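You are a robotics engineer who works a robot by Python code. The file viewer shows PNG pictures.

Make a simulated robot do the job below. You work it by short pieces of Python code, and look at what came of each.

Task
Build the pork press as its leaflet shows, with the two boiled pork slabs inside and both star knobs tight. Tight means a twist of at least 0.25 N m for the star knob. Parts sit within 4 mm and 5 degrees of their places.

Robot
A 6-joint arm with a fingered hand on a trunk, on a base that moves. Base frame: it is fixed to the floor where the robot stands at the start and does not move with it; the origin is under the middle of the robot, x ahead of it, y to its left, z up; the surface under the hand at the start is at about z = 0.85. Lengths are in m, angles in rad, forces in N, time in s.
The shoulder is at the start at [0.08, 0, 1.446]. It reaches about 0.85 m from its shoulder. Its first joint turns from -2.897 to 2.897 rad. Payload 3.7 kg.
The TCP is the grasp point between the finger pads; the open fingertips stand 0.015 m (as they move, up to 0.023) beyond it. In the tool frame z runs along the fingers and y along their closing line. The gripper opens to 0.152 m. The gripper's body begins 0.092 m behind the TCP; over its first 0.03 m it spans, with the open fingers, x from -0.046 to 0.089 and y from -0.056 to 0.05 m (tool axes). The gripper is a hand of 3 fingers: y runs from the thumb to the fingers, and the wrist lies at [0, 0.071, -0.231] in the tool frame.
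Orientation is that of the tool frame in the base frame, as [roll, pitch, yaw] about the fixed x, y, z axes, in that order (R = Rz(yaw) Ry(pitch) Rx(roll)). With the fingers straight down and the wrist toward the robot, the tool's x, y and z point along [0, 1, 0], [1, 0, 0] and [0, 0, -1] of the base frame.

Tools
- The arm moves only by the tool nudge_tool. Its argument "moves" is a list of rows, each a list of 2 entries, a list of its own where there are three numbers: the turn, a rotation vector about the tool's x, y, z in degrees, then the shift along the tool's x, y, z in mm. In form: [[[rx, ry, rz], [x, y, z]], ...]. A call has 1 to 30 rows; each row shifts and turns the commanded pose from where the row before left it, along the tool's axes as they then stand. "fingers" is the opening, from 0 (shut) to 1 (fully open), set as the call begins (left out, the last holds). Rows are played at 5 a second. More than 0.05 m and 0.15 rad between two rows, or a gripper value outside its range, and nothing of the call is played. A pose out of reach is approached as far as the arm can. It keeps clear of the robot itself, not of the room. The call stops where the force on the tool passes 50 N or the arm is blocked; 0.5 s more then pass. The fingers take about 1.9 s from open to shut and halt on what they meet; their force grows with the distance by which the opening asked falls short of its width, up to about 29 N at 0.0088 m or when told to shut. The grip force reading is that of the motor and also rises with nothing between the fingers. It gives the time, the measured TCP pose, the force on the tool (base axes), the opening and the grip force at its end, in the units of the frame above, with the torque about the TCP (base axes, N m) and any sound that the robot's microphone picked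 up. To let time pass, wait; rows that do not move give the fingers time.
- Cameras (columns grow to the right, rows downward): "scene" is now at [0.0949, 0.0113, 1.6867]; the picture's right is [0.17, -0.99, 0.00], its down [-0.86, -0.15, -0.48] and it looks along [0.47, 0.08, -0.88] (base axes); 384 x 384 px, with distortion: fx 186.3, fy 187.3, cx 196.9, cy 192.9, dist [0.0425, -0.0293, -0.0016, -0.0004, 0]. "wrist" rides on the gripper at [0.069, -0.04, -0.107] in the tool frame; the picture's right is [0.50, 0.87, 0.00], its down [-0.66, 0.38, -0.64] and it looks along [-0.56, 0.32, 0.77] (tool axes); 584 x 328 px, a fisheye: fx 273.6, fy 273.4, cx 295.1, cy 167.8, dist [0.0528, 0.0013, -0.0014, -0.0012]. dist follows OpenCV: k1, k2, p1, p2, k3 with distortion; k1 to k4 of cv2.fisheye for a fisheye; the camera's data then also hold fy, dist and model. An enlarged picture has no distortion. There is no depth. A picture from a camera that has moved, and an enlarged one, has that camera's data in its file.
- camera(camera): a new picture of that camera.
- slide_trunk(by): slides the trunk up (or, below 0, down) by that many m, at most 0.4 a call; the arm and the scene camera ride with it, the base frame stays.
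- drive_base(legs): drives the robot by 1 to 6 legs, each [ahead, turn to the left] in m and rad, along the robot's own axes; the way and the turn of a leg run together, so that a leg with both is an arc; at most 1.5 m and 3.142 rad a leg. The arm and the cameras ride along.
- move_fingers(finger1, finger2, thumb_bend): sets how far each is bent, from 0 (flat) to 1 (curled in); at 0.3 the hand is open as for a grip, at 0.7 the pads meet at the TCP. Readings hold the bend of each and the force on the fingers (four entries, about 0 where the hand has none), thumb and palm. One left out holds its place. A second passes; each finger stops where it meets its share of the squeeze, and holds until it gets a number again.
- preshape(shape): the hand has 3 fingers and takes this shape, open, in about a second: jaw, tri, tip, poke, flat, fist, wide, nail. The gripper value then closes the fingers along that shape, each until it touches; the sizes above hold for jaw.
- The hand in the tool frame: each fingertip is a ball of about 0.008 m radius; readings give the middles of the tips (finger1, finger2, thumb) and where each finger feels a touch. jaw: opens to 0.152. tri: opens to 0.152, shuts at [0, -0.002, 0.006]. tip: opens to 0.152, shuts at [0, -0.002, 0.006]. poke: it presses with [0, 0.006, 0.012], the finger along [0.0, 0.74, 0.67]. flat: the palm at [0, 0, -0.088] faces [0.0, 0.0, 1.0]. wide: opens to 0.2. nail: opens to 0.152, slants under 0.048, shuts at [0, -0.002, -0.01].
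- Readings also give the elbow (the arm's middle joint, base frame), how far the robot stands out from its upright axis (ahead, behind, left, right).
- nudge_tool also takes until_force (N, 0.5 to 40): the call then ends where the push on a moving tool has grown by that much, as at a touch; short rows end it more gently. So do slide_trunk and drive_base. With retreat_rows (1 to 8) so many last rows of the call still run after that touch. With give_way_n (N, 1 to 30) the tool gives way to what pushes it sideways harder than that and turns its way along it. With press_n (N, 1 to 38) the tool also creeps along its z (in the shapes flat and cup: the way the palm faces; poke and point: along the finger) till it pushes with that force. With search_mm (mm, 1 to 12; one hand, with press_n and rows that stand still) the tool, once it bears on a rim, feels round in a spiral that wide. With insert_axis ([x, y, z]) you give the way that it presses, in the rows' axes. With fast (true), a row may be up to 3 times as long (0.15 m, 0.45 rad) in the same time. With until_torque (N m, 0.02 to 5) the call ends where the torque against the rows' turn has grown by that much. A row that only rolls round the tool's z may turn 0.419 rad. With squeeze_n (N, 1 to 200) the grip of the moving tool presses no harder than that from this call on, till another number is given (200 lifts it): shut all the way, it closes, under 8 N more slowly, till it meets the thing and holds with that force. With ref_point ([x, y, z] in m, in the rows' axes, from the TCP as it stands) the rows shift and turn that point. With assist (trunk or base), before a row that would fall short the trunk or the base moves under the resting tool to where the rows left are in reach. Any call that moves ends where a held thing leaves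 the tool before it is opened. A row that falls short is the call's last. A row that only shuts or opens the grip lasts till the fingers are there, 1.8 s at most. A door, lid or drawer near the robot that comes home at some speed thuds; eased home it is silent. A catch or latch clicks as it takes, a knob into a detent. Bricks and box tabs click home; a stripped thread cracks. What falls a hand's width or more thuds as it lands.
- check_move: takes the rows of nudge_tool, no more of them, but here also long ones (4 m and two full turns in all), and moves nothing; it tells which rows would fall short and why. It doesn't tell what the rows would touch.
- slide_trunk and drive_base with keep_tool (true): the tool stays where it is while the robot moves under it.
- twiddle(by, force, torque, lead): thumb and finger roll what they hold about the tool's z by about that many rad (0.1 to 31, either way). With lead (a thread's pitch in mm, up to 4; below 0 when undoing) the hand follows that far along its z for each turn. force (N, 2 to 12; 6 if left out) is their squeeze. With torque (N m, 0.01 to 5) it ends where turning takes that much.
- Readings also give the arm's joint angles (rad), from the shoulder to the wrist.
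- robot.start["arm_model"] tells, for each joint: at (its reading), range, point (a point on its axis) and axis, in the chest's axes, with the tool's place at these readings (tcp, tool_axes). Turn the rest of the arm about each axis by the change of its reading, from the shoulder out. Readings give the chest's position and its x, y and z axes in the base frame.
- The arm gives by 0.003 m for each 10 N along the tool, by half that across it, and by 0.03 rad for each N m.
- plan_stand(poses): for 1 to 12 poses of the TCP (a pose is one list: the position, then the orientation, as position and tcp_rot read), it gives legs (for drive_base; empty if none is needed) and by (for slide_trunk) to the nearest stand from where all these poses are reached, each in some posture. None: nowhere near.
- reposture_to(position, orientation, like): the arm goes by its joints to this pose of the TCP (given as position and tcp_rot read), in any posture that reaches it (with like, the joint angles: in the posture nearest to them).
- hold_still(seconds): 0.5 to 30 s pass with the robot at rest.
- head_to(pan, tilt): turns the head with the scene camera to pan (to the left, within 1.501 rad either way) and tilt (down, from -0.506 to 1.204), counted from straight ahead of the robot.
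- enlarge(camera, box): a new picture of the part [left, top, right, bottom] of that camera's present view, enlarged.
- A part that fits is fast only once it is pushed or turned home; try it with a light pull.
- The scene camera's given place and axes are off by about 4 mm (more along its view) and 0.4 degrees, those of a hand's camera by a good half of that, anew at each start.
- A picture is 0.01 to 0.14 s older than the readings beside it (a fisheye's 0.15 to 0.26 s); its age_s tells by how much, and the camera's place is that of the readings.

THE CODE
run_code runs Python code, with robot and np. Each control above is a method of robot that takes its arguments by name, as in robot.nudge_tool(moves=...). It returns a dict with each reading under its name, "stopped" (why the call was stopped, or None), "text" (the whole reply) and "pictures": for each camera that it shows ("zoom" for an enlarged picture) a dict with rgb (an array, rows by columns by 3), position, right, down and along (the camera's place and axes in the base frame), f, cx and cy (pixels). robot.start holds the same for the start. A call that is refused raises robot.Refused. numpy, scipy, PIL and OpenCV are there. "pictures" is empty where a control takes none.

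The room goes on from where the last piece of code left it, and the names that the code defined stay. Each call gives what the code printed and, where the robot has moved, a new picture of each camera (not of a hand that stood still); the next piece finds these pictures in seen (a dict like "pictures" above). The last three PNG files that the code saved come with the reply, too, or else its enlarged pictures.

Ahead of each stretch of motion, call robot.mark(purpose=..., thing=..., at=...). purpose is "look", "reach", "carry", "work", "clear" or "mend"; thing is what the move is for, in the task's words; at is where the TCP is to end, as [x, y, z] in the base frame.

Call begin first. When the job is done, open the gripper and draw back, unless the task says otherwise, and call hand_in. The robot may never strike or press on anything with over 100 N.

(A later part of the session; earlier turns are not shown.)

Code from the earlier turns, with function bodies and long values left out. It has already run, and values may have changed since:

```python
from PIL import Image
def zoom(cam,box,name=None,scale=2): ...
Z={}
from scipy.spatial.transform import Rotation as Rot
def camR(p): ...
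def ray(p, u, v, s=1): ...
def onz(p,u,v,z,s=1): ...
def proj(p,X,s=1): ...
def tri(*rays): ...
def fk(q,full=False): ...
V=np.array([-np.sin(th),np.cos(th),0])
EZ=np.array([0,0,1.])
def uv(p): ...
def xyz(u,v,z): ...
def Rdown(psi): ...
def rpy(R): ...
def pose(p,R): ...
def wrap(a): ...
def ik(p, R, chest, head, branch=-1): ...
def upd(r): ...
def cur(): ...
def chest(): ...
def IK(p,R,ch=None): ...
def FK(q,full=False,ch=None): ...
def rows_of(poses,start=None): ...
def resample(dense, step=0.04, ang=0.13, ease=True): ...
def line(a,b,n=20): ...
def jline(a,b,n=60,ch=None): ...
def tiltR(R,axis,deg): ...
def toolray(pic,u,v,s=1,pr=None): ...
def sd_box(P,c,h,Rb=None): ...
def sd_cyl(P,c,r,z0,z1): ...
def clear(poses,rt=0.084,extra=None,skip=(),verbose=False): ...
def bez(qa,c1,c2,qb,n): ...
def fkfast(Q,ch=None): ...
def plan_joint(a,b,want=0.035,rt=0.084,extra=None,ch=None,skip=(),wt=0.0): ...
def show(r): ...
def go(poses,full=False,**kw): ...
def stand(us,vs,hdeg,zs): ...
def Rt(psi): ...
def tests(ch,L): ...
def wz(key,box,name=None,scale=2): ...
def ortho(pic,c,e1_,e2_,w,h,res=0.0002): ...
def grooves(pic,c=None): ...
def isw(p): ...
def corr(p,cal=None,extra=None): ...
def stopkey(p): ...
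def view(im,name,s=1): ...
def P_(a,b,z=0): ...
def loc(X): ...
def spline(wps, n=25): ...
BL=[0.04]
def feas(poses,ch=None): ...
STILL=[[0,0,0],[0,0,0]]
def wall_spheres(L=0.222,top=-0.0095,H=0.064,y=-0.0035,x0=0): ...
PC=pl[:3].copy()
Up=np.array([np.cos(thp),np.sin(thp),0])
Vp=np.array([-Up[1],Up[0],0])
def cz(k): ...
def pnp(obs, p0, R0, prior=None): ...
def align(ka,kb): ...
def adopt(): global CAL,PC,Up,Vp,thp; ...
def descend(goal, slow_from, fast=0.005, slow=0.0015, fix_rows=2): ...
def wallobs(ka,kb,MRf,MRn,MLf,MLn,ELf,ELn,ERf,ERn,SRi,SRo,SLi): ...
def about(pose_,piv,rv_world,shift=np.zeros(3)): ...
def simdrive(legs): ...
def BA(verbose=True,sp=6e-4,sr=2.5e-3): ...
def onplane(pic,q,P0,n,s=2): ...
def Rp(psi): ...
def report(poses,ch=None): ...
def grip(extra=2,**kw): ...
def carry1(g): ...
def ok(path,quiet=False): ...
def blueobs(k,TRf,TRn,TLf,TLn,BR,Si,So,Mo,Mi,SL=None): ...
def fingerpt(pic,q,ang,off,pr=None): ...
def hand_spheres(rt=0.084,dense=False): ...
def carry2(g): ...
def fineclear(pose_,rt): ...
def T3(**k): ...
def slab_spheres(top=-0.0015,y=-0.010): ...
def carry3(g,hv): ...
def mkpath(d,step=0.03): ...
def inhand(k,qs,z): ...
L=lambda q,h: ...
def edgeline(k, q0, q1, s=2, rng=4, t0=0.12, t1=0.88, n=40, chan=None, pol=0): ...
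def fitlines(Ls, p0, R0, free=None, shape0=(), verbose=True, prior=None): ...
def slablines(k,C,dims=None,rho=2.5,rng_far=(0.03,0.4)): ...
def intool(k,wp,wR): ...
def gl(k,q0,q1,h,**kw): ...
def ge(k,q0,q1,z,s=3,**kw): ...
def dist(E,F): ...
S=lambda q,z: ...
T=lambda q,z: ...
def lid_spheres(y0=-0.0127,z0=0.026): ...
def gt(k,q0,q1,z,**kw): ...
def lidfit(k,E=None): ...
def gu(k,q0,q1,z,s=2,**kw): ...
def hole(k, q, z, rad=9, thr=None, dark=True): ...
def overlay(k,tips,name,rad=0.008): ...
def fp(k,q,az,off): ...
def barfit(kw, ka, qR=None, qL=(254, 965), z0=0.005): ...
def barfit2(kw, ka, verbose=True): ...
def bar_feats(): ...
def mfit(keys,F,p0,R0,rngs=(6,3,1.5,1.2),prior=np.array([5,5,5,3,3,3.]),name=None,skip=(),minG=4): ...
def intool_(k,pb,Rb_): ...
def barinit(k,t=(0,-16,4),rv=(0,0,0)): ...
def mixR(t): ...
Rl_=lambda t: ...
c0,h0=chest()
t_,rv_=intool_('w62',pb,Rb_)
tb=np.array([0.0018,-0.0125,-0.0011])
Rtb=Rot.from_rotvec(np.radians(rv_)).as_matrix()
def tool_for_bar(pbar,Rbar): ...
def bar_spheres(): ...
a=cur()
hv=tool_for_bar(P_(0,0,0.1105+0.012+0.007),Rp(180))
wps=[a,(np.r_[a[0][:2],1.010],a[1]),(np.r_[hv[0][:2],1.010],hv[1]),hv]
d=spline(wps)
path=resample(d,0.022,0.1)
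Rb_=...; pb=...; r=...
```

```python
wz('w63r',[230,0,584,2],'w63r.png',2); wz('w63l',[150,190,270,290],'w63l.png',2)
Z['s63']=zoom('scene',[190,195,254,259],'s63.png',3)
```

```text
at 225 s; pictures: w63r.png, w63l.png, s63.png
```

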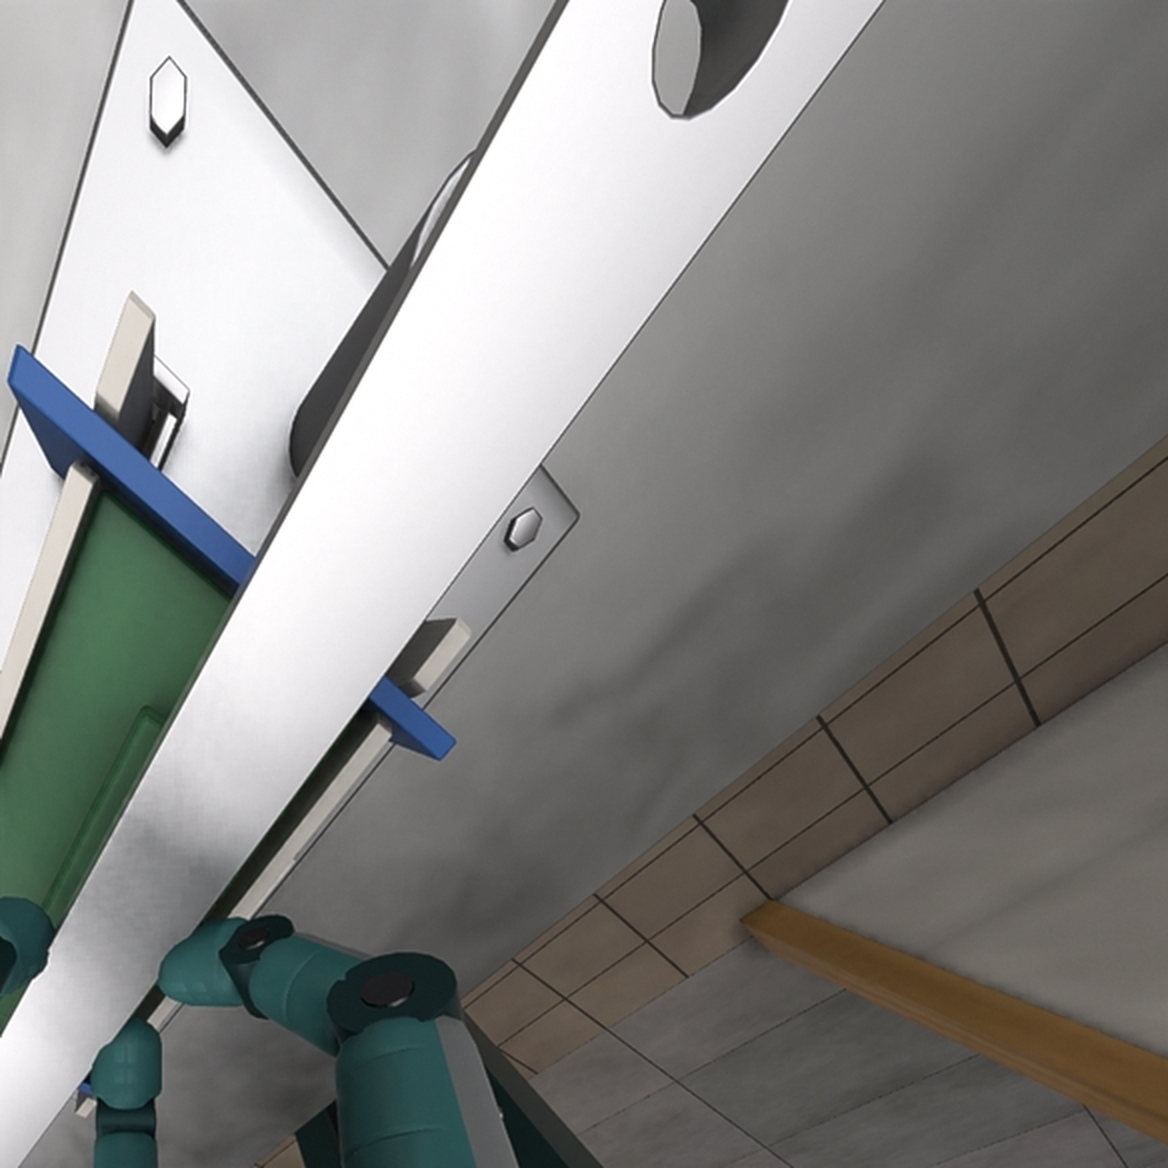

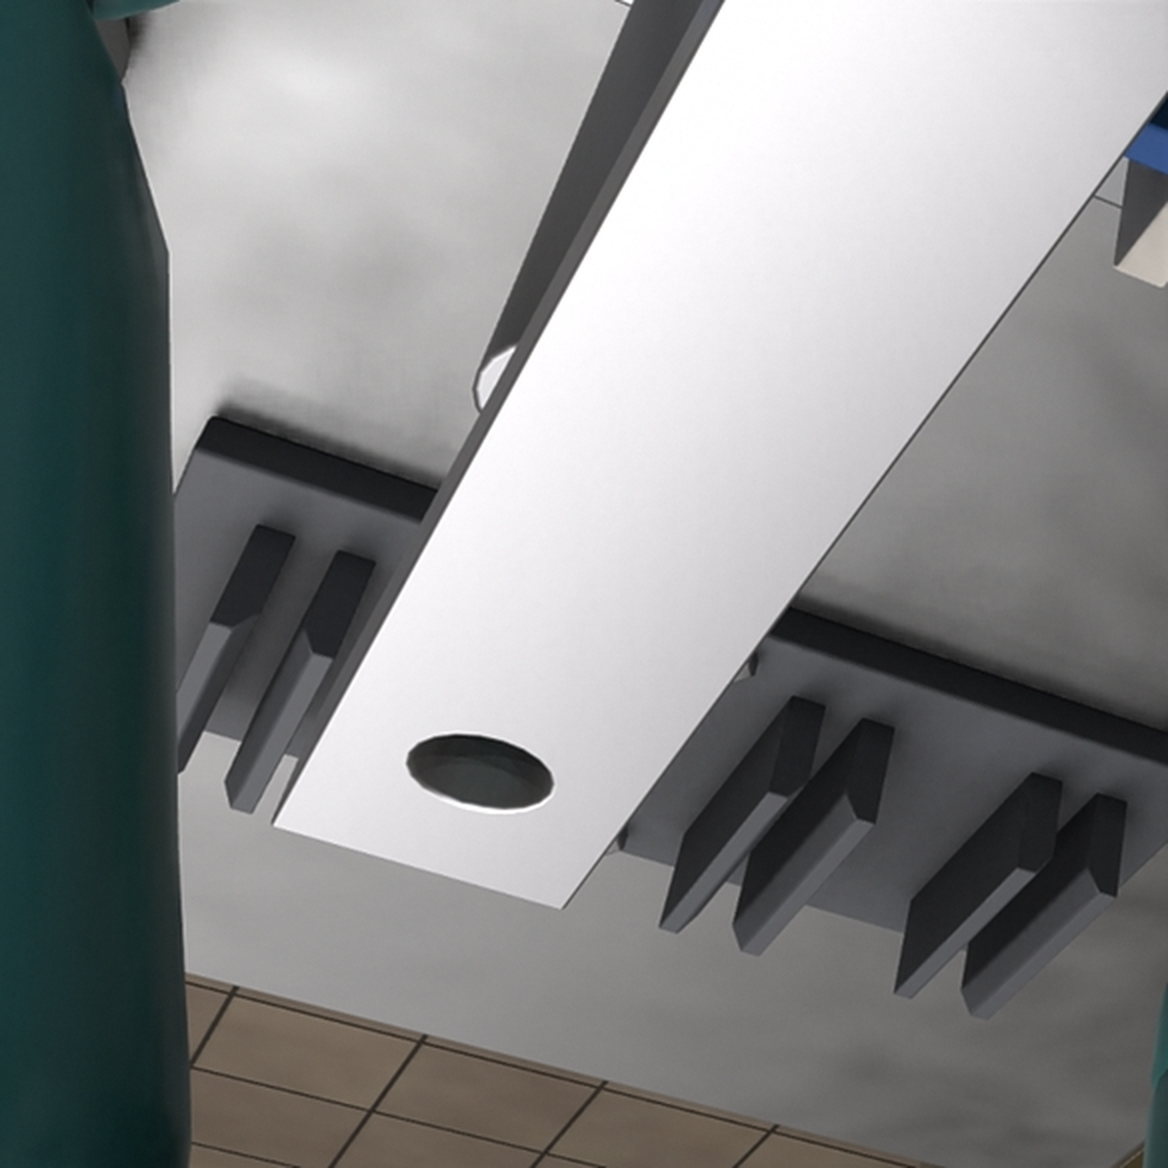

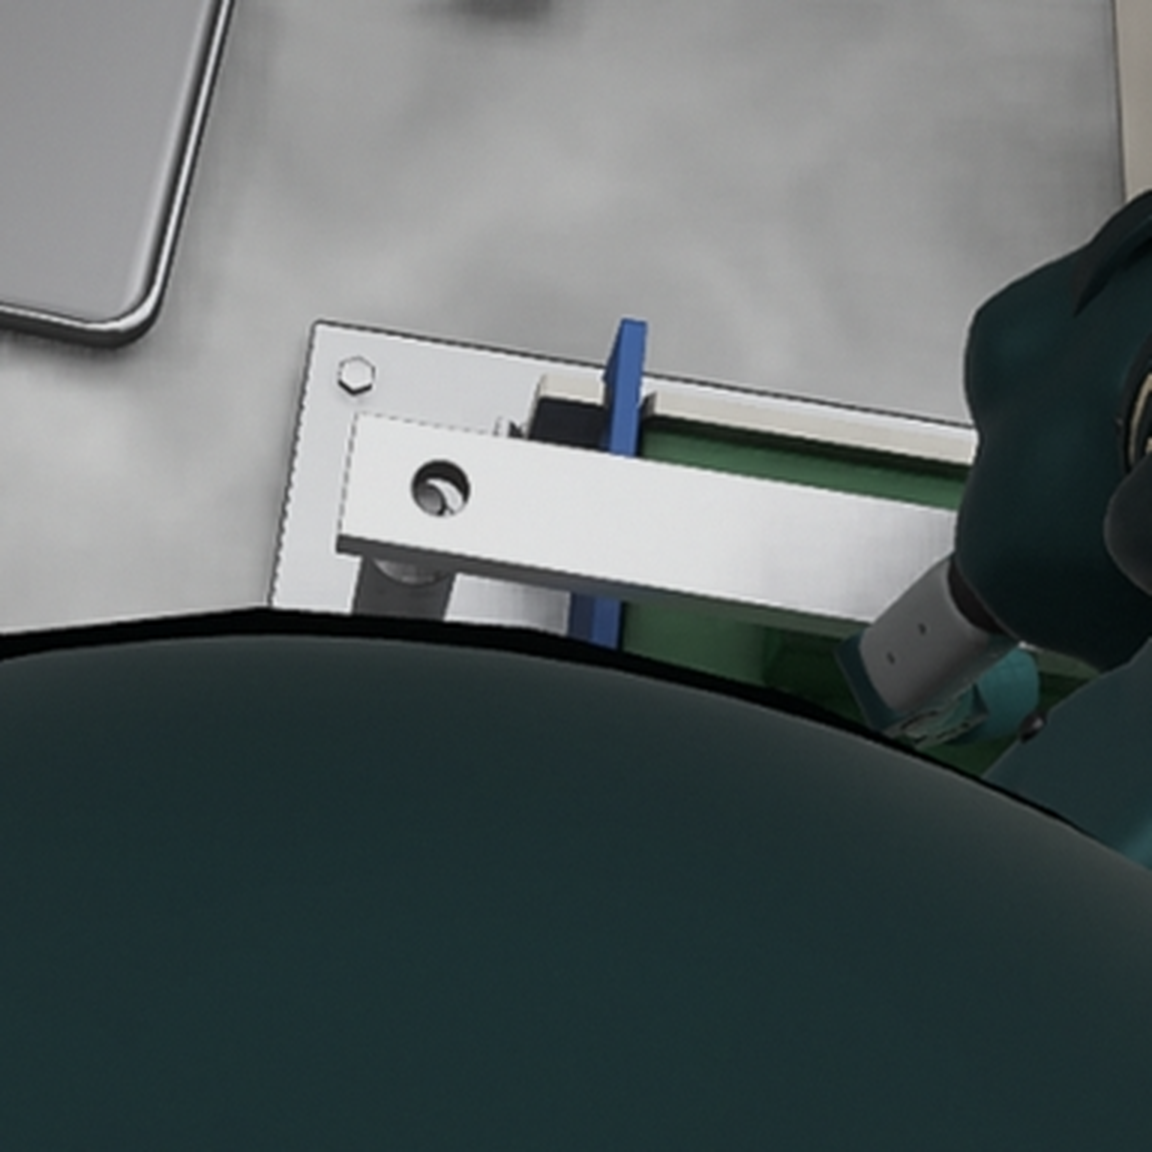

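```python
def sil(k,q0,q1,s=2,**kw):
    # vertical silhouette line -> tangent line on the plate plane: point, unit normal (plate frame, mm)
    e=edgeline(k,q0,q1,s=s,**kw); c=cz(k); o=loc(c['position'])[:2]
    P=np.array([loc(onz(c,*q,PC[2]+0.05))[:2] for q in e[1:3]]); d=(P-o)/np.linalg.norm(P-o,axis=1)[:,None]
    return o,d,e[3],round(e[4],2)
def offs(k,q0,q1,b,**kw):
    o,d,n,sd=sil(k,q0,q1,**kw); C=np.array([0,b])-o
    return (d[:,0]*C[1]-d[:,1]*C[0]).round(2), d.mean(0).round(2), n,sd
print('w63l left post',offs('w63l',(626,5),(484,355),137.5,rng=3))
print('w63r right post',offs('w63r',(297,412),(430,205),-137.5,rng=2))
print('w42 left post',offs('w42',(259,803),(226,900),137.5,rng=2),offs('w42',(313,826),(288,915),137.5,rng=2))
print('w42w right post',offs('w42w',(683,208),(781,62),-137.5,rng=2),offs('w42w',(706,250),(825,152),-137.5,rng=2))
w=cz('w42w'); print('w42w bolt NR',L((827,277),0.003),'plate corner',L((862,271),0),'right edge',gl('w42w',(675,0),(745,103),0,rng=1.5,chan=[1,1,1],pol=0),gl('w42w',(800,180),(860,268),0,rng=1.5))
w=cz('w63'); print('w63 bolts',L((605,54),0.003),L((806,296),0.003),'corner',L((835,291),0),'right edge',gl('w63',(612,0),(726,152),0,rng=1.5))
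w=cz('w63r'); print('w63r bolts',L((169,95),0.003),L((526,526),0.003),'corner',L((579,517),0),'right edge',gl('w63r',(183,0),(388,268),0,rng=1.5),'post foot',L((291,450),0))
w=cz('w63a'); print('w63a bolt',L((1028,37),0.003),'blueR out',gl('w63a',(583,0),(660,74),64.5),'ear R',L((936,160),0.0645),L((956,180),0.0645),'ear L',L((424,824),0.0645),L((436,830),0.0645))
print('far wall out',gl('w63a',(403,0),(215,570),64.5,rng=2.5,chan=[0,0,1]),'near wall out',gl('w63a',(849,320),(720,485),64.5,rng=2))
pb,Rb_=mfit(['w63','w63a','w63r','w63l'],bar_feats(),pb,Rb_,rngs=(3,1.5,1.5),skip=('farb',),prior=np.array([5,5,5,0.3,3,3.])); print(*intool_('w63',pb,Rb_),'holes',[loc(pb+Rb_@np.array([s*0.1375,0,0.012])).round(1) for s in (1,-1)])
s=cz('s63'); print('scene: hole top',loc(onz(s,440,488,PC[2]+0.1266,3)),'stud top',loc(onz(s,428,500,PC[2]+0.1105,3)),'pred stud px',proj(s,P_(0,0.1375,0.1105),3))
s=cz('s46'); print('s46 studs',loc(onz(s,116,474,PC[2]+0.1105,3)),loc(onz(s,1036,626,PC[2]+0.1105,3)),'bolt FL',loc(onz(s,66,398,PC[2]+0.003,3)),'bolts R',loc(onz(s,934,537,PC[2]+0.003,3)),loc(onz(s,957,942,PC[2]+0.003,3)))
s=cz('s63'); print('s63 bolt FL',loc(onz(s,357,374,PC[2]+0.003,3)))
view(np.array(Image.fromarray(Z['s63']['rgb']).crop((125,140,175,200)).resize((1000,1200),Image.BICUBIC)),'a.png')
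```

```text
w63l left post (array([11.26, 11.26]), array([-0.05,  1.  ]), 40, 0.03)
w63r right post (array([-10.59, -10.66]), array([-0.15, -0.99]), 40, 0.05)
w42 left post (array([10.03, 10.05]), array([-0.07,  1.  ]), 40, 0.03) (array([-11.67, -11.62]), array([-0.17,  0.98]), 40, 0.02)
w42w right post (array([-8.96, -9.09]), array([-0.2 , -0.98]), 40, 0.01) (array([12.55, 12.52]), array([-0.47, -0.89]), 40, 0.03)
w42w bolt NR [ -70.2 -154.2    3. ] plate corner [ -85.1 -165.8    0. ] right edge (array([  39.2 , -166.25]), array([   9.97, -166.32]), 40, 0.02) (array([ -37.2 , -166.36]), array([ -76.44, -166.33]), 40, 0.02)
w63 bolts [  69.7 -154.6    3. ] [ -69.7 -154.6    3. ] corner [ -83.4 -165.5    0. ] right edge (array([  67.39, -165.72]), array([  16.48, -165.5 ]), 40, 0.04)
w63r bolts [  69.8 -154.8    3. ] [ -69.8 -154.7    3. ] corner [ -83.9 -165.9    0. ] right edge (array([  66.6 , -166.62]), array([  15.68, -166.49]), 40, 0.01) post foot [   7.  -128.9    0. ]
w63a bolt [ -69.7 -154.4    3. ] blueR out (array([ 23.68, -93.4 ]), array([ 10.24, -93.43]), 40, 0.03) ear R [ -45.6 -111.3   64.5] [ -51.6 -111.4   64.5] ear L [-46.1 111.5  64.5] [-51.5 112.1  64.5]
far wall out (array([ 53.28, -67.67]), array([52.68, 25.7 ]), 36, 0.15) near wall out (array([-51.65, -80.  ]), array([-54.23, -48.47]), 37, 0.63)
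{'w63:near': (28, -0.04, 0.17), 'w63:far': (27, -0.1, 0.12), 'w63:hR': (11, -0.2, 0.21), 'w63:hL': (24, 0.22, 0.06), 'w63a:near': (24, -0.08, 0.19), 'w63a:far': (22, -0.12, 0.07), 'w63a:hL': (24, 0.08, 0.2), 'w63r:near': (19, 0.17, 0.22), 'w63r:far': (13, 0.05, 0.02), 'w63r:hR': (11, -0.07, 0.48), 'w63l:near': (14, 0.04, 0.11), 'w63l:far': (14, 0.0, 0.01), 'w63l:hL': (20, -0.11, 0.56)} sd [0.11 0.02 0.06 0.16 0.05 0.01]
[  2.58 -11.24  -0.08] [-1.79 -0.52  0.64] holes [array([  -2.6, -138.8,  114.4]), array([ -2.4, 136.2, 114.7])]
scene: hole top [ -3.5013 134.7684 126.6   ] stud top [ -0.6897 136.3757 110.5   ] pred stud px [[423.2534 496.1468]]
s46 studs [ -1.1856 137.5854 110.5   ] [  -1.8501 -137.323   110.5   ] bolt FL [ 68.8158 155.5025   3.    ] bolts R [  68.8957 -155.2248    3.    ] [ -71.2442 -155.4721    3.    ]
s63 bolt FL [ 68.8581 154.8431   3.    ]
at 225 s; pictures: a.png
```

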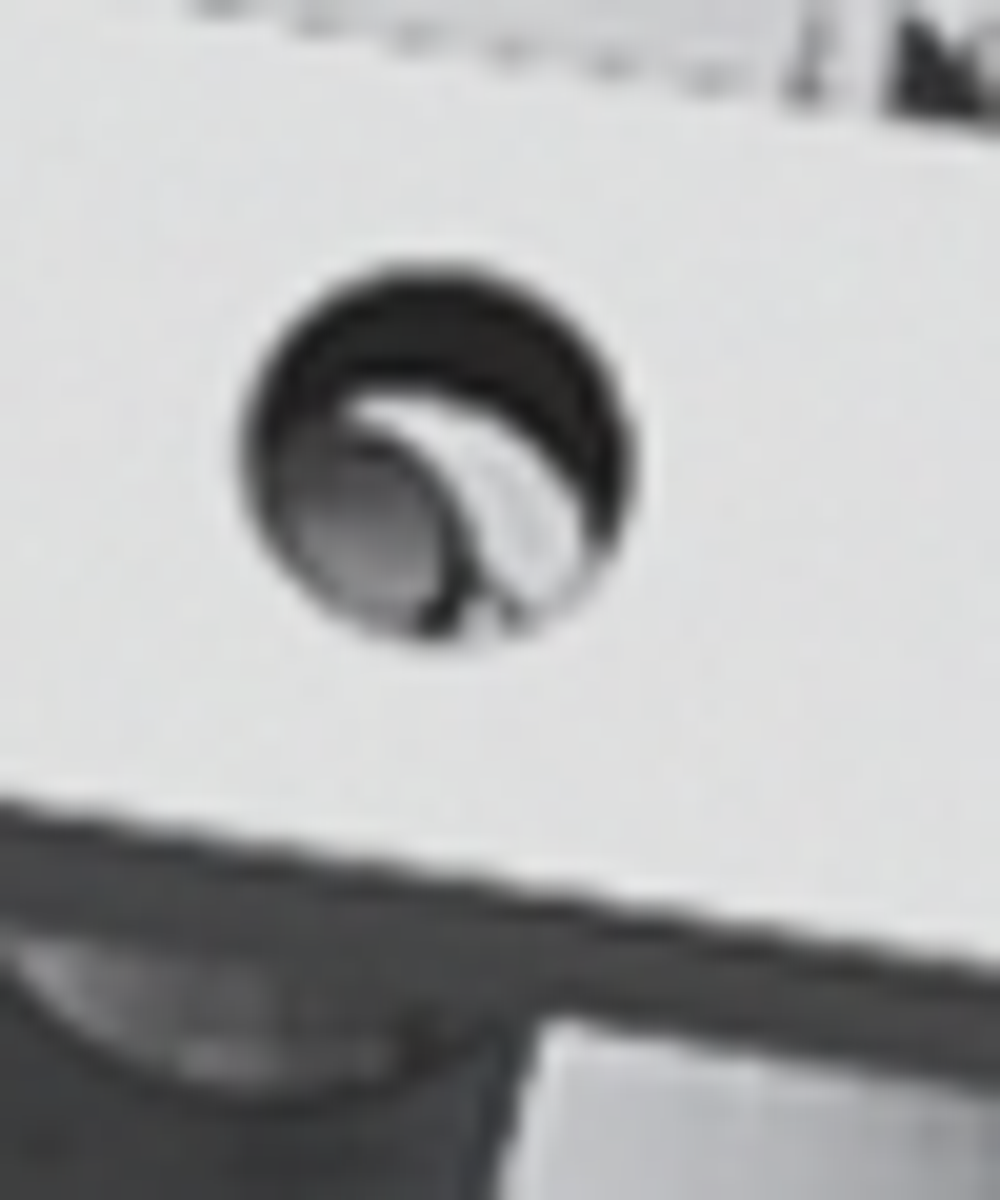

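```python
def check(n):
    global pb,Rb_
    wz(n+'a',[130,0,500,260]); wz(n,[0,0,584,328]); wz(n+'r',[230,0,584,2]); wz(n+'l',[150,190,270,290],'l.png',2)
    Z['s'+n]=zoom('scene',[190,195,254,259])
    p0,R0=barinit(n,(2,-11.8,-0.5),(-1.6,-0.5,0.64))
    pb,Rb_=mfit([n,n+'a',n+'r',n+'l'],bar_feats(),p0,R0,rngs=(8,4,2,1.5),skip=('farb',),prior=np.array([5,5,5,0.3,3,3.]))
    print('TCP',loc(cur()[0]).round(1),*intool_(n,pb,Rb_),'holes',[loc(pb+Rb_@np.array([s*0.1375,0,0.012])).round(1) for s in (1,-1)])
    def postoff(k,b,sg,h0,h1):
        c=cz(k); o=loc(c['position'])[:2]; d=np.array([0,b])-o; d/=np.linalg.norm(d); nn=np.array([d[1],-d[0]])*sg
        e=(np.array([0,b])+nn*10.8)/1000; q=proj(c,np.array([P_(*e,h0),P_(*e,h1)]),2)
        return offs(k,q[0],q[1],b,rng=8 if b>0 else 4,chan=[1,1,1],pol=0)
    try: print('left post',postoff(n+'l',137.5,1,0.02,0.08),'right post',postoff(n+'r',-137.5,-1,0.005,0.06))
    except Exception as e: print('post',e)
    view(np.array(Image.fromarray(Z['s'+n]['rgb']).crop((125,135,175,195)).resize((750,900),Image.BICUBIC)),'a.png')
a=cur()
r=go(rows_of([(a[0]+Up*0.0013+Vp*0.0009-EZ*0.0005,a[1]),(a[0]+Up*0.0026+Vp*0.0018-EZ*0.0013,a[1])])+[STILL]*4)
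check('w64')
```

```text
stopped None | t 226.5 | uvz [0.5091 0.2575 0.9865] rot [-178.59   -0.46 -100.32] F [-0.3, -0.2, -2.0] T [0.0, 0.05, 0.01] gap 0.0357 grip 15.2 ff [6.6, 10.7, 0.0, 0.0, 17.3, 0.0]
    ['mean force: [0.21, -0.04, -2.86]', 'touch: [[0.016, 0.002, 0.0038], [-0.0144, 0.0023, 0.0057], [0.0004, -0.0263, 0.0059]]', "joints allow a turn about the tool's z of: [0.349, -0.698]"]
{'w64:near': (28, -0.01, 0.15), 'w64:far': (27, -0.12, 0.13), 'w64:hR': (11, -0.1, 0.23), 'w64:hL': (24, 0.22, 0.05), 'w64a:near': (24, 0.02, 0.17), 'w64a:far': (22, -0.09, 0.04), 'w64a:hL': (24, 0.07, 0.2), 'w64r:near': (19, 0.14, 0.16), 'w64r:far': (13, 0.05, 0.03), 'w64r:hR': (11, -0.1, 0.48), 'w64l:near': (14, 0.03, 0.11), 'w64l:far': (14, 0.02, 0.01), 'w64l:hL': (20, -0.11, 0.56)} sd [0.11 0.02 0.06 0.15 0.05 0.01]
TCP [-10.3   3.4 125.5] [  1.62 -11.34  -1.64] [-1.75 -0.58  0.56] holes [array([   1. , -135.6,  115.1]), array([  0.8, 139.4, 115.7])]
left post (array([10.78, 10.85]), array([-0.07,  1.  ]), 37, 0.06) right post (array([-10.32, -10.42]), array([-0.19, -0.98]), 40, 0.04)
at 227 s; pictures: scene, wrist, l.png, a.png
```

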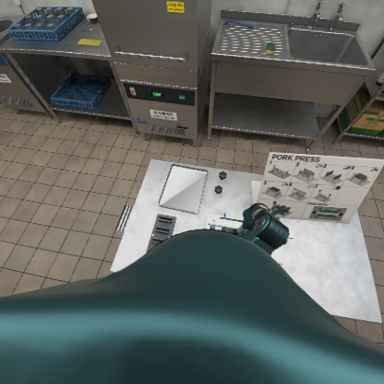

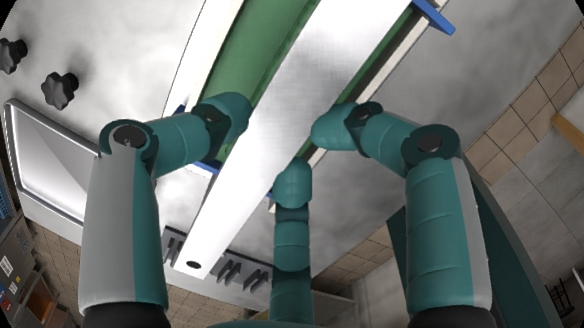

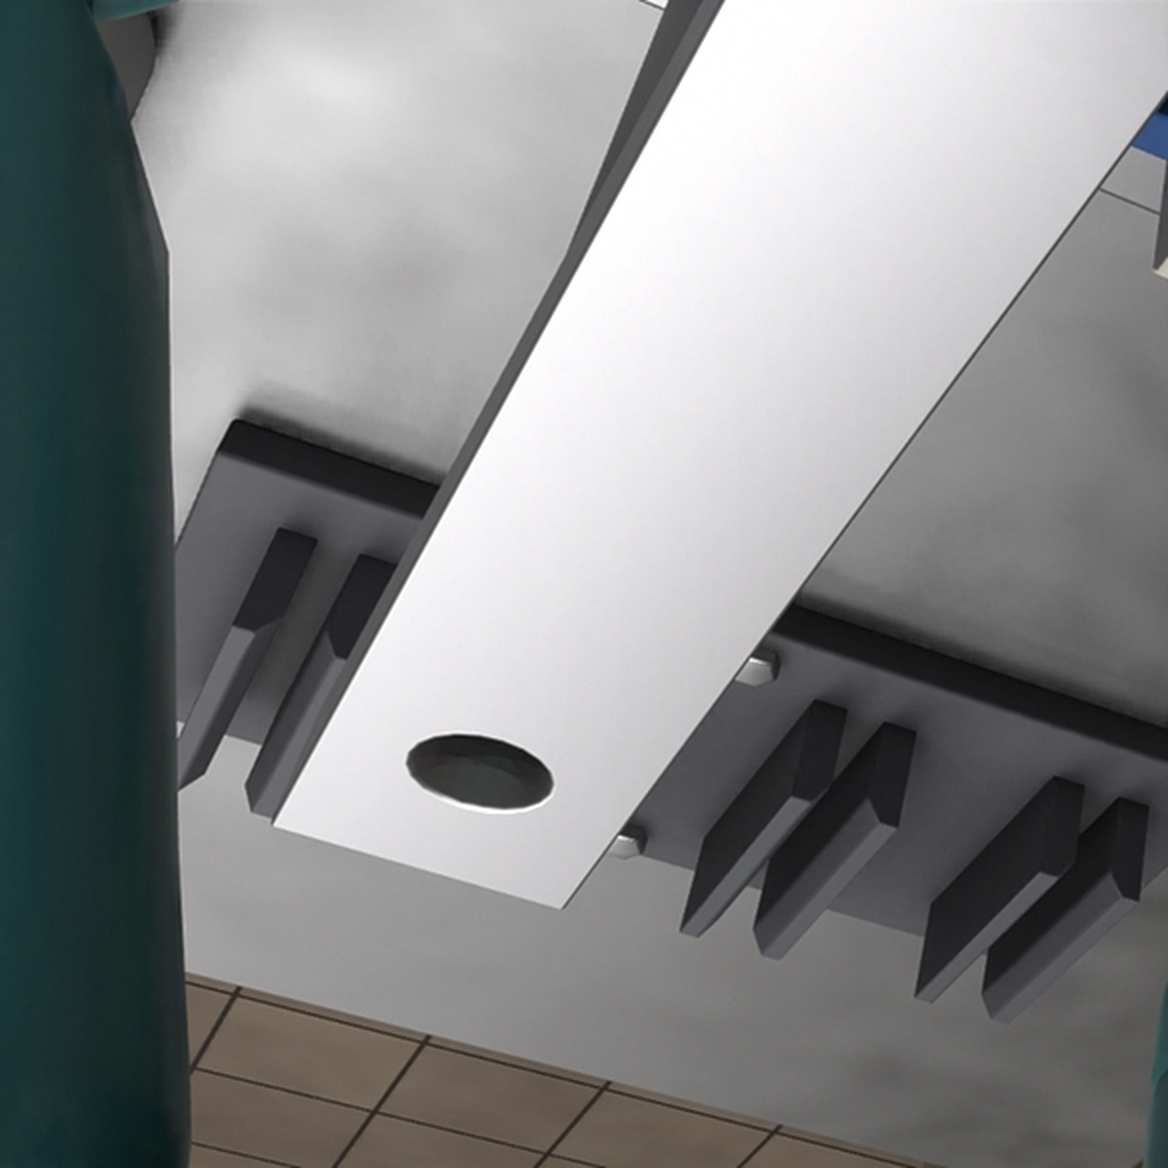

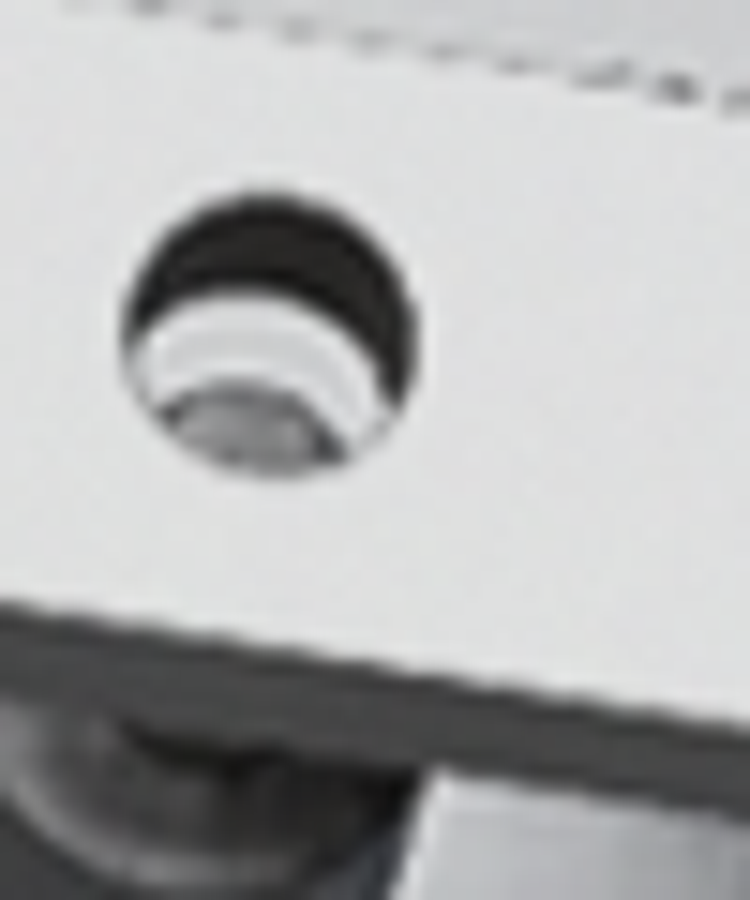

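```python
a=cur()
goal=(a[0]-Up*0.0004-Vp*0.0003-EZ*0.010,a[1])
r=go(rows_of(descend(goal,1.1,slow=0.00143,fix_rows=2)),until_force=2.5)
r=go([STILL]*3)
check('w65')
```

```text
stopped None | t 228.4 | uvz [0.5095 0.2574 0.9775] rot [-178.59   -0.46 -100.32] F [-0.3, -0.8, -3.1] T [0.04, 0.04, -0.01] gap 0.0357 grip 15.1 ff [6.6, 10.7, 0.1, 0.0, 17.3, 0.0]
    ['touch: [[0.0156, 0.0031, 0.0038], [-0.0158, 0.0026, 0.0048], [0.0002, -0.0252, 0.0057]]', "joints allow a turn about the tool's z of: [0.349, -0.698]"]
stopped None | t 229.5 | uvz [0.5101 0.2574 0.9775] rot [-178.59   -0.46 -100.32] F [0.6, -0.6, -1.9] T [0.0, 0.06, 0.01] gap 0.0357 grip 15.1 ff [6.6, 10.6, 0.0, 0.0, 17.3, 0.1]
    ['mean force: [-0.04, -0.04, -2.86]', 'touch: [[0.0159, 0.0027, 0.003], [-0.015, 0.0027, 0.0046], [0.0003, -0.0251, 0.0059]]', "joints allow a turn about the tool's z of: [0.349, -0.698]"]
{'w65:near': (28, 0.03, 0.14), 'w65:far': (27, -0.09, 0.14), 'w65:hR': (11, -0.27, 0.22), 'w65:hL': (24, 0.22, 0.05), 'w65a:near': (24, -0.01, 0.15), 'w65a:far': (22, -0.17, 0.06), 'w65a:hL': (24, 0.1, 0.2), 'w65r:near': (19, 0.15, 0.17), 'w65r:far': (13, 0.04, 0.03), 'w65r:hR': (11, -0.01, 0.53), 'w65l:near': (14, 0.03, 0.1), 'w65l:far': (14, 0.02, 0.03), 'w65l:hL': (20, -0.13, 0.55)} sd [0.11 0.02 0.06 0.16 0.05 0.01]
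TCP [ -9.4   3.3 116.5] [  2.44 -10.62  -0.08] [-1.84 -0.52  0.63] holes [array([   1.1, -136.5,  104.7]), array([  1.3, 138.5, 105. ])]
left post (array([11.65, 10.58]), array([-0.07,  1.  ]), 32, 1.29) right post (array([-10.54, -10.67]), array([-0.19, -0.98]), 36, 0.05)
at 230 s; pictures: scene, wrist, l.png, a.png
```

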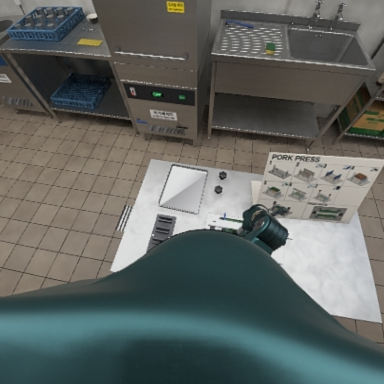

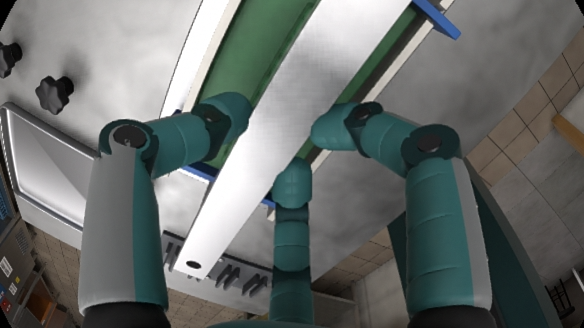

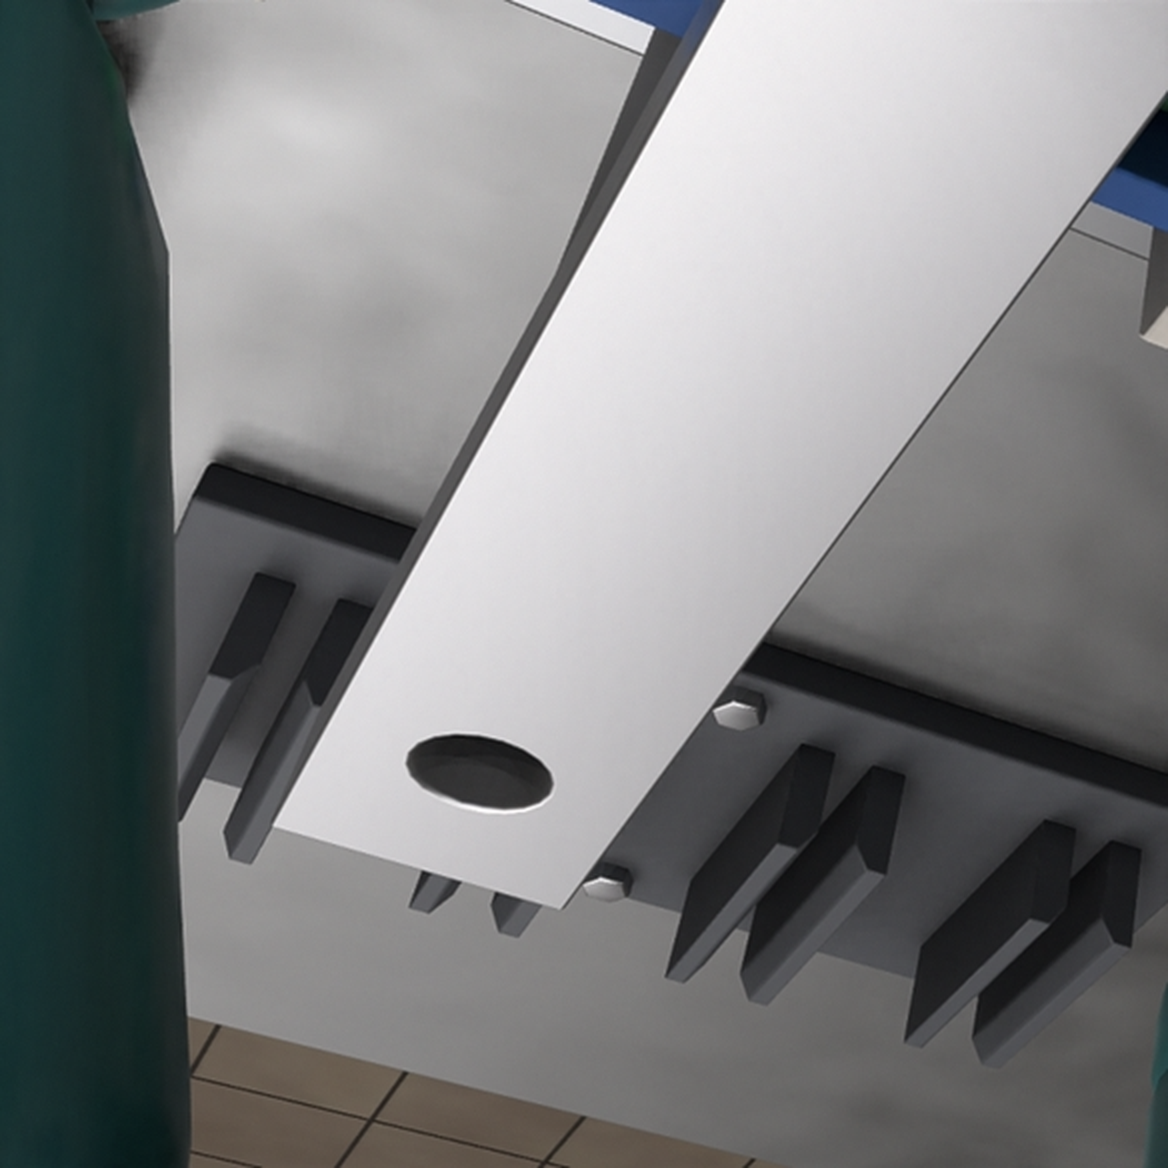

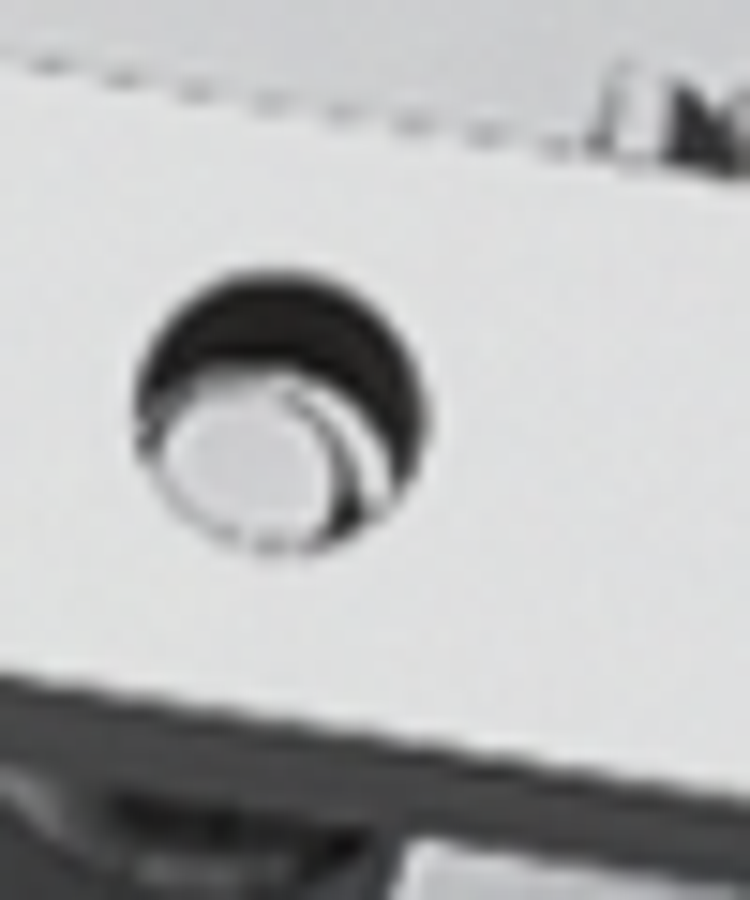

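```python
a=cur()
goal=(a[0]-Up*0.0005-EZ*0.0225,a[1])
r=go(rows_of(descend(goal,0.9625,fast=0.003,slow=0.0015,fix_rows=3)),until_force=3.5)
r=go([STILL]*3)
check('w66')
```

```text
stopped stopped in row 10: the force on the tool changed by as much as was asked; the commanded pose now lies on the row's line, as far along as the tool got | t 232.2 | uvz [0.5082 0.2584 0.9568] rot [-178.42   -0.46 -100.21] F [-0.1, 0.1, -2.0] T [0.01, -0.01, -0.02] gap 0.0359 grip 14.9 ff [7.3, 11.2, 0.1, 0.0, 18.6, 0.0]
    ['touch: [[0.0157, 0.0026, 0.0029], [-0.0153, 0.0025, 0.0046], [0.0, -0.0256, 0.0061]]', "joints allow a turn about the tool's z of: [0.349, -0.873]", "stopped in row 10: the force on the tool changed by as much as was asked; the commanded pose now lies on the row's line, as far along as the tool got"]
stopped None | t 233.3 | uvz [0.5082 0.2584 0.9568] rot [-178.65   -0.57 -100.21] F [-0.1, 0.1, -1.5] T [0.02, 0.03, 0.01] gap 0.0359 grip 14.4 ff [7.4, 11.4, 0.0, 0.0, 18.5, 0.1]
    ['mean force: [0.02, 0.23, -1.49]', 'touch: [[0.0162, 0.0032, 0.004], [-0.015, 0.0031, 0.0046], [0.0, -0.0255, 0.0059]]', "joints allow a turn about the tool's z of: [0.349, -0.873]"]
{'w66:near': (28, -0.08, 0.16), 'w66:far': (27, -0.09, 0.14), 'w66:hR': (9, -0.59, 0.88), 'w66:hL': (19, -0.05, 0.34), 'w66a:near': (24, -0.09, 0.19), 'w66a:far': (22, -0.1, 0.05), 'w66a:hL': (18, -0.31, 0.46), 'w66r:near': (19, -0.1, 0.19), 'w66r:far': (13, 0.01, 0.03), 'w66r:hR': (4, 0.1, 0.42), 'w66l:near': (14, 0.04, 0.12), 'w66l:far': (14, 0.01, 0.01), 'w66l:hL': (12, -0.42, 0.55)} sd [0.11 0.02 0.07 0.22 0.05 0.01]
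TCP [-11.2   4.2  95.8] [  1.75 -12.35  -1.2 ] [-4.24 -0.47  0.81] holes [array([   0.3, -134.9,   85.6]), array([  0.8, 140.1,  85. ])]
left post (array([ 9.25, 12.47]), array([-0.07,  1.  ]), 31, 0.59) right post (array([-11.05, -10.71]), array([-0.19, -0.98]), 29, 0.39)
at 233 s; pictures: scene, wrist, l.png, a.png
```

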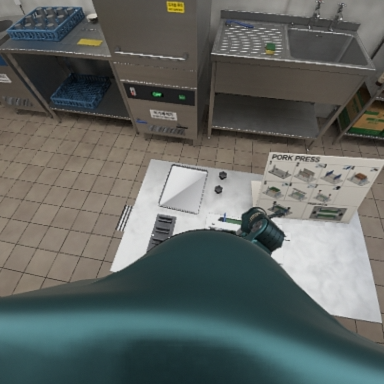

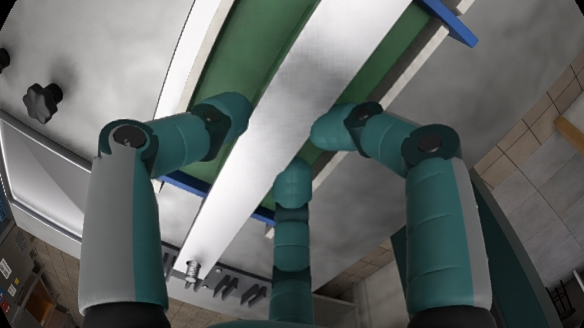

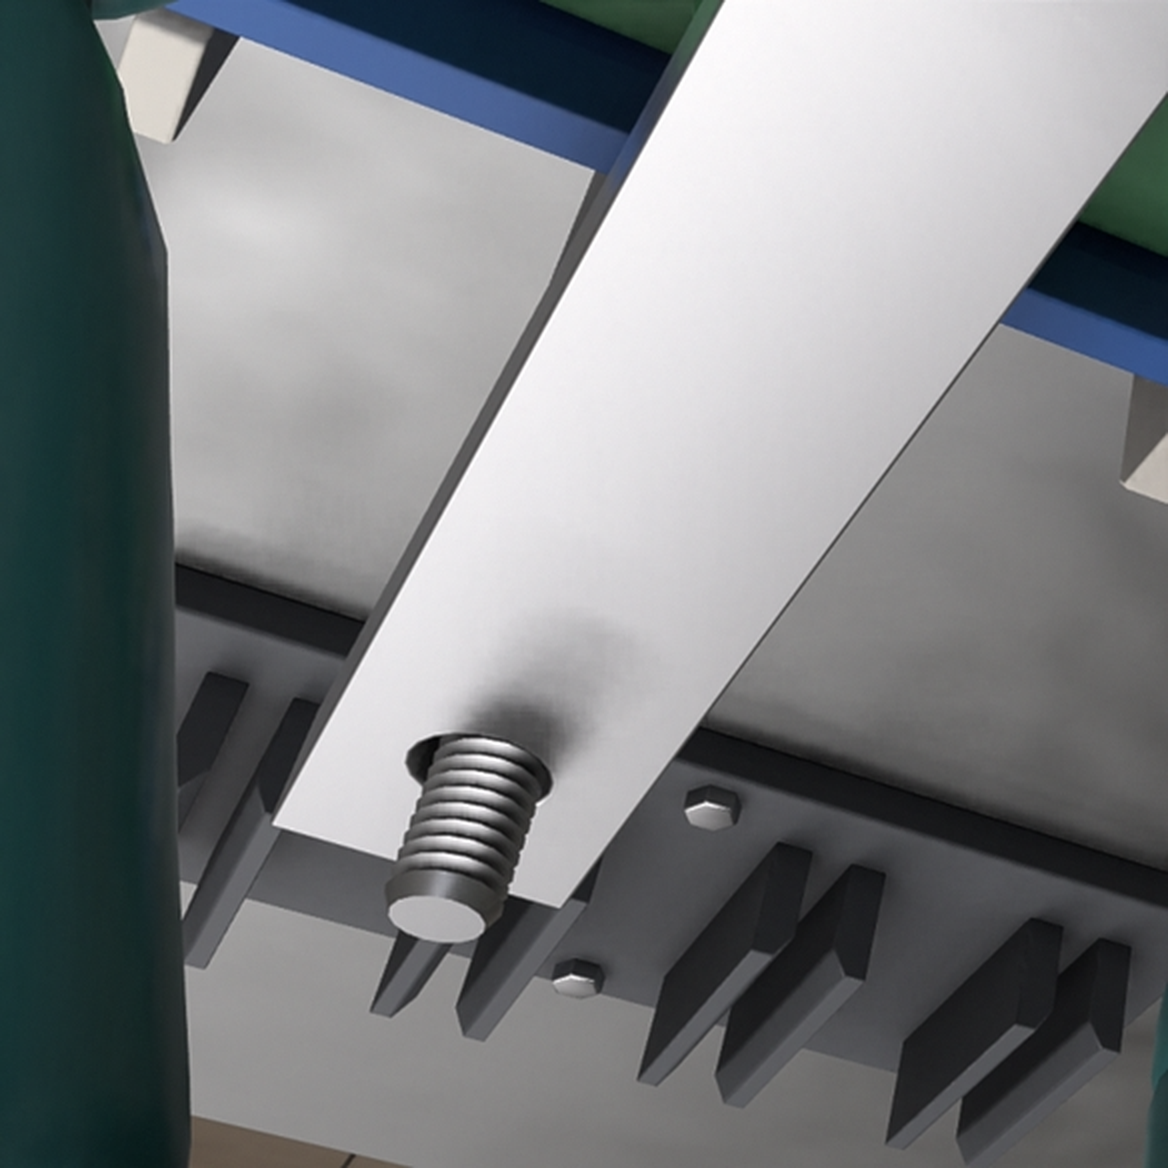

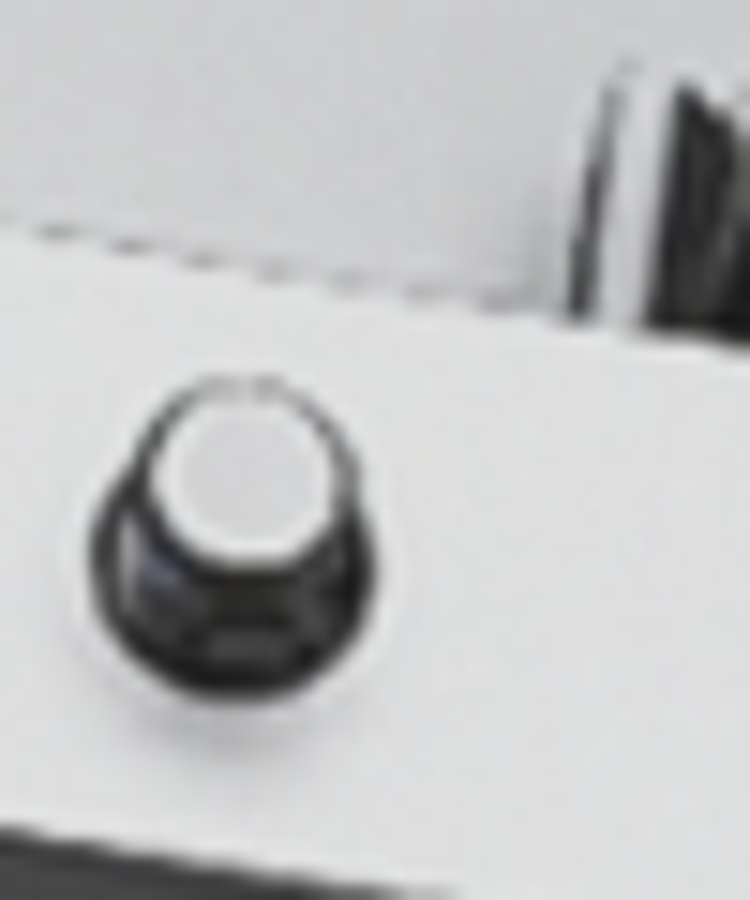

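```python
robot.mark(purpose='clear',thing='steel bar',at=[float(x) for x in cur()[0]])
r=go([STILL]*4,fingers=0.42,squeeze_n=200); print(r['fingertips'])
wz('w67',[0,0,584,328],'w67.png',2); wz('w67k',[0,30,90,140],'w67k.png',2)
Z['s67k']=zoom('scene',[190,152,254,216],'s67k.png',3)
```

```text
stopped None | t 235.5 | uvz [0.5083 0.2584 0.9568] rot [-178.59   -0.52 -100.32] F [-0.3, 0.1, -0.4] T [0.03, -0.01, 0.01] gap 0.0657 grip 0.1 ff [0.0, 0.0, 0.0, 0.0, 0.0, 0.0]
    ['mean force: [-0.14, -0.1, -0.11]', "joints allow a turn about the tool's z of: [0.349, -0.873]"]
[[0.0335, 0.0198, 0.0052], [-0.0353, 0.02, 0.0061], [-0.0003, -0.041, 0.0056]]
at 236 s; pictures: scene, wrist, w67.png, w67k.png, s67k.png
```

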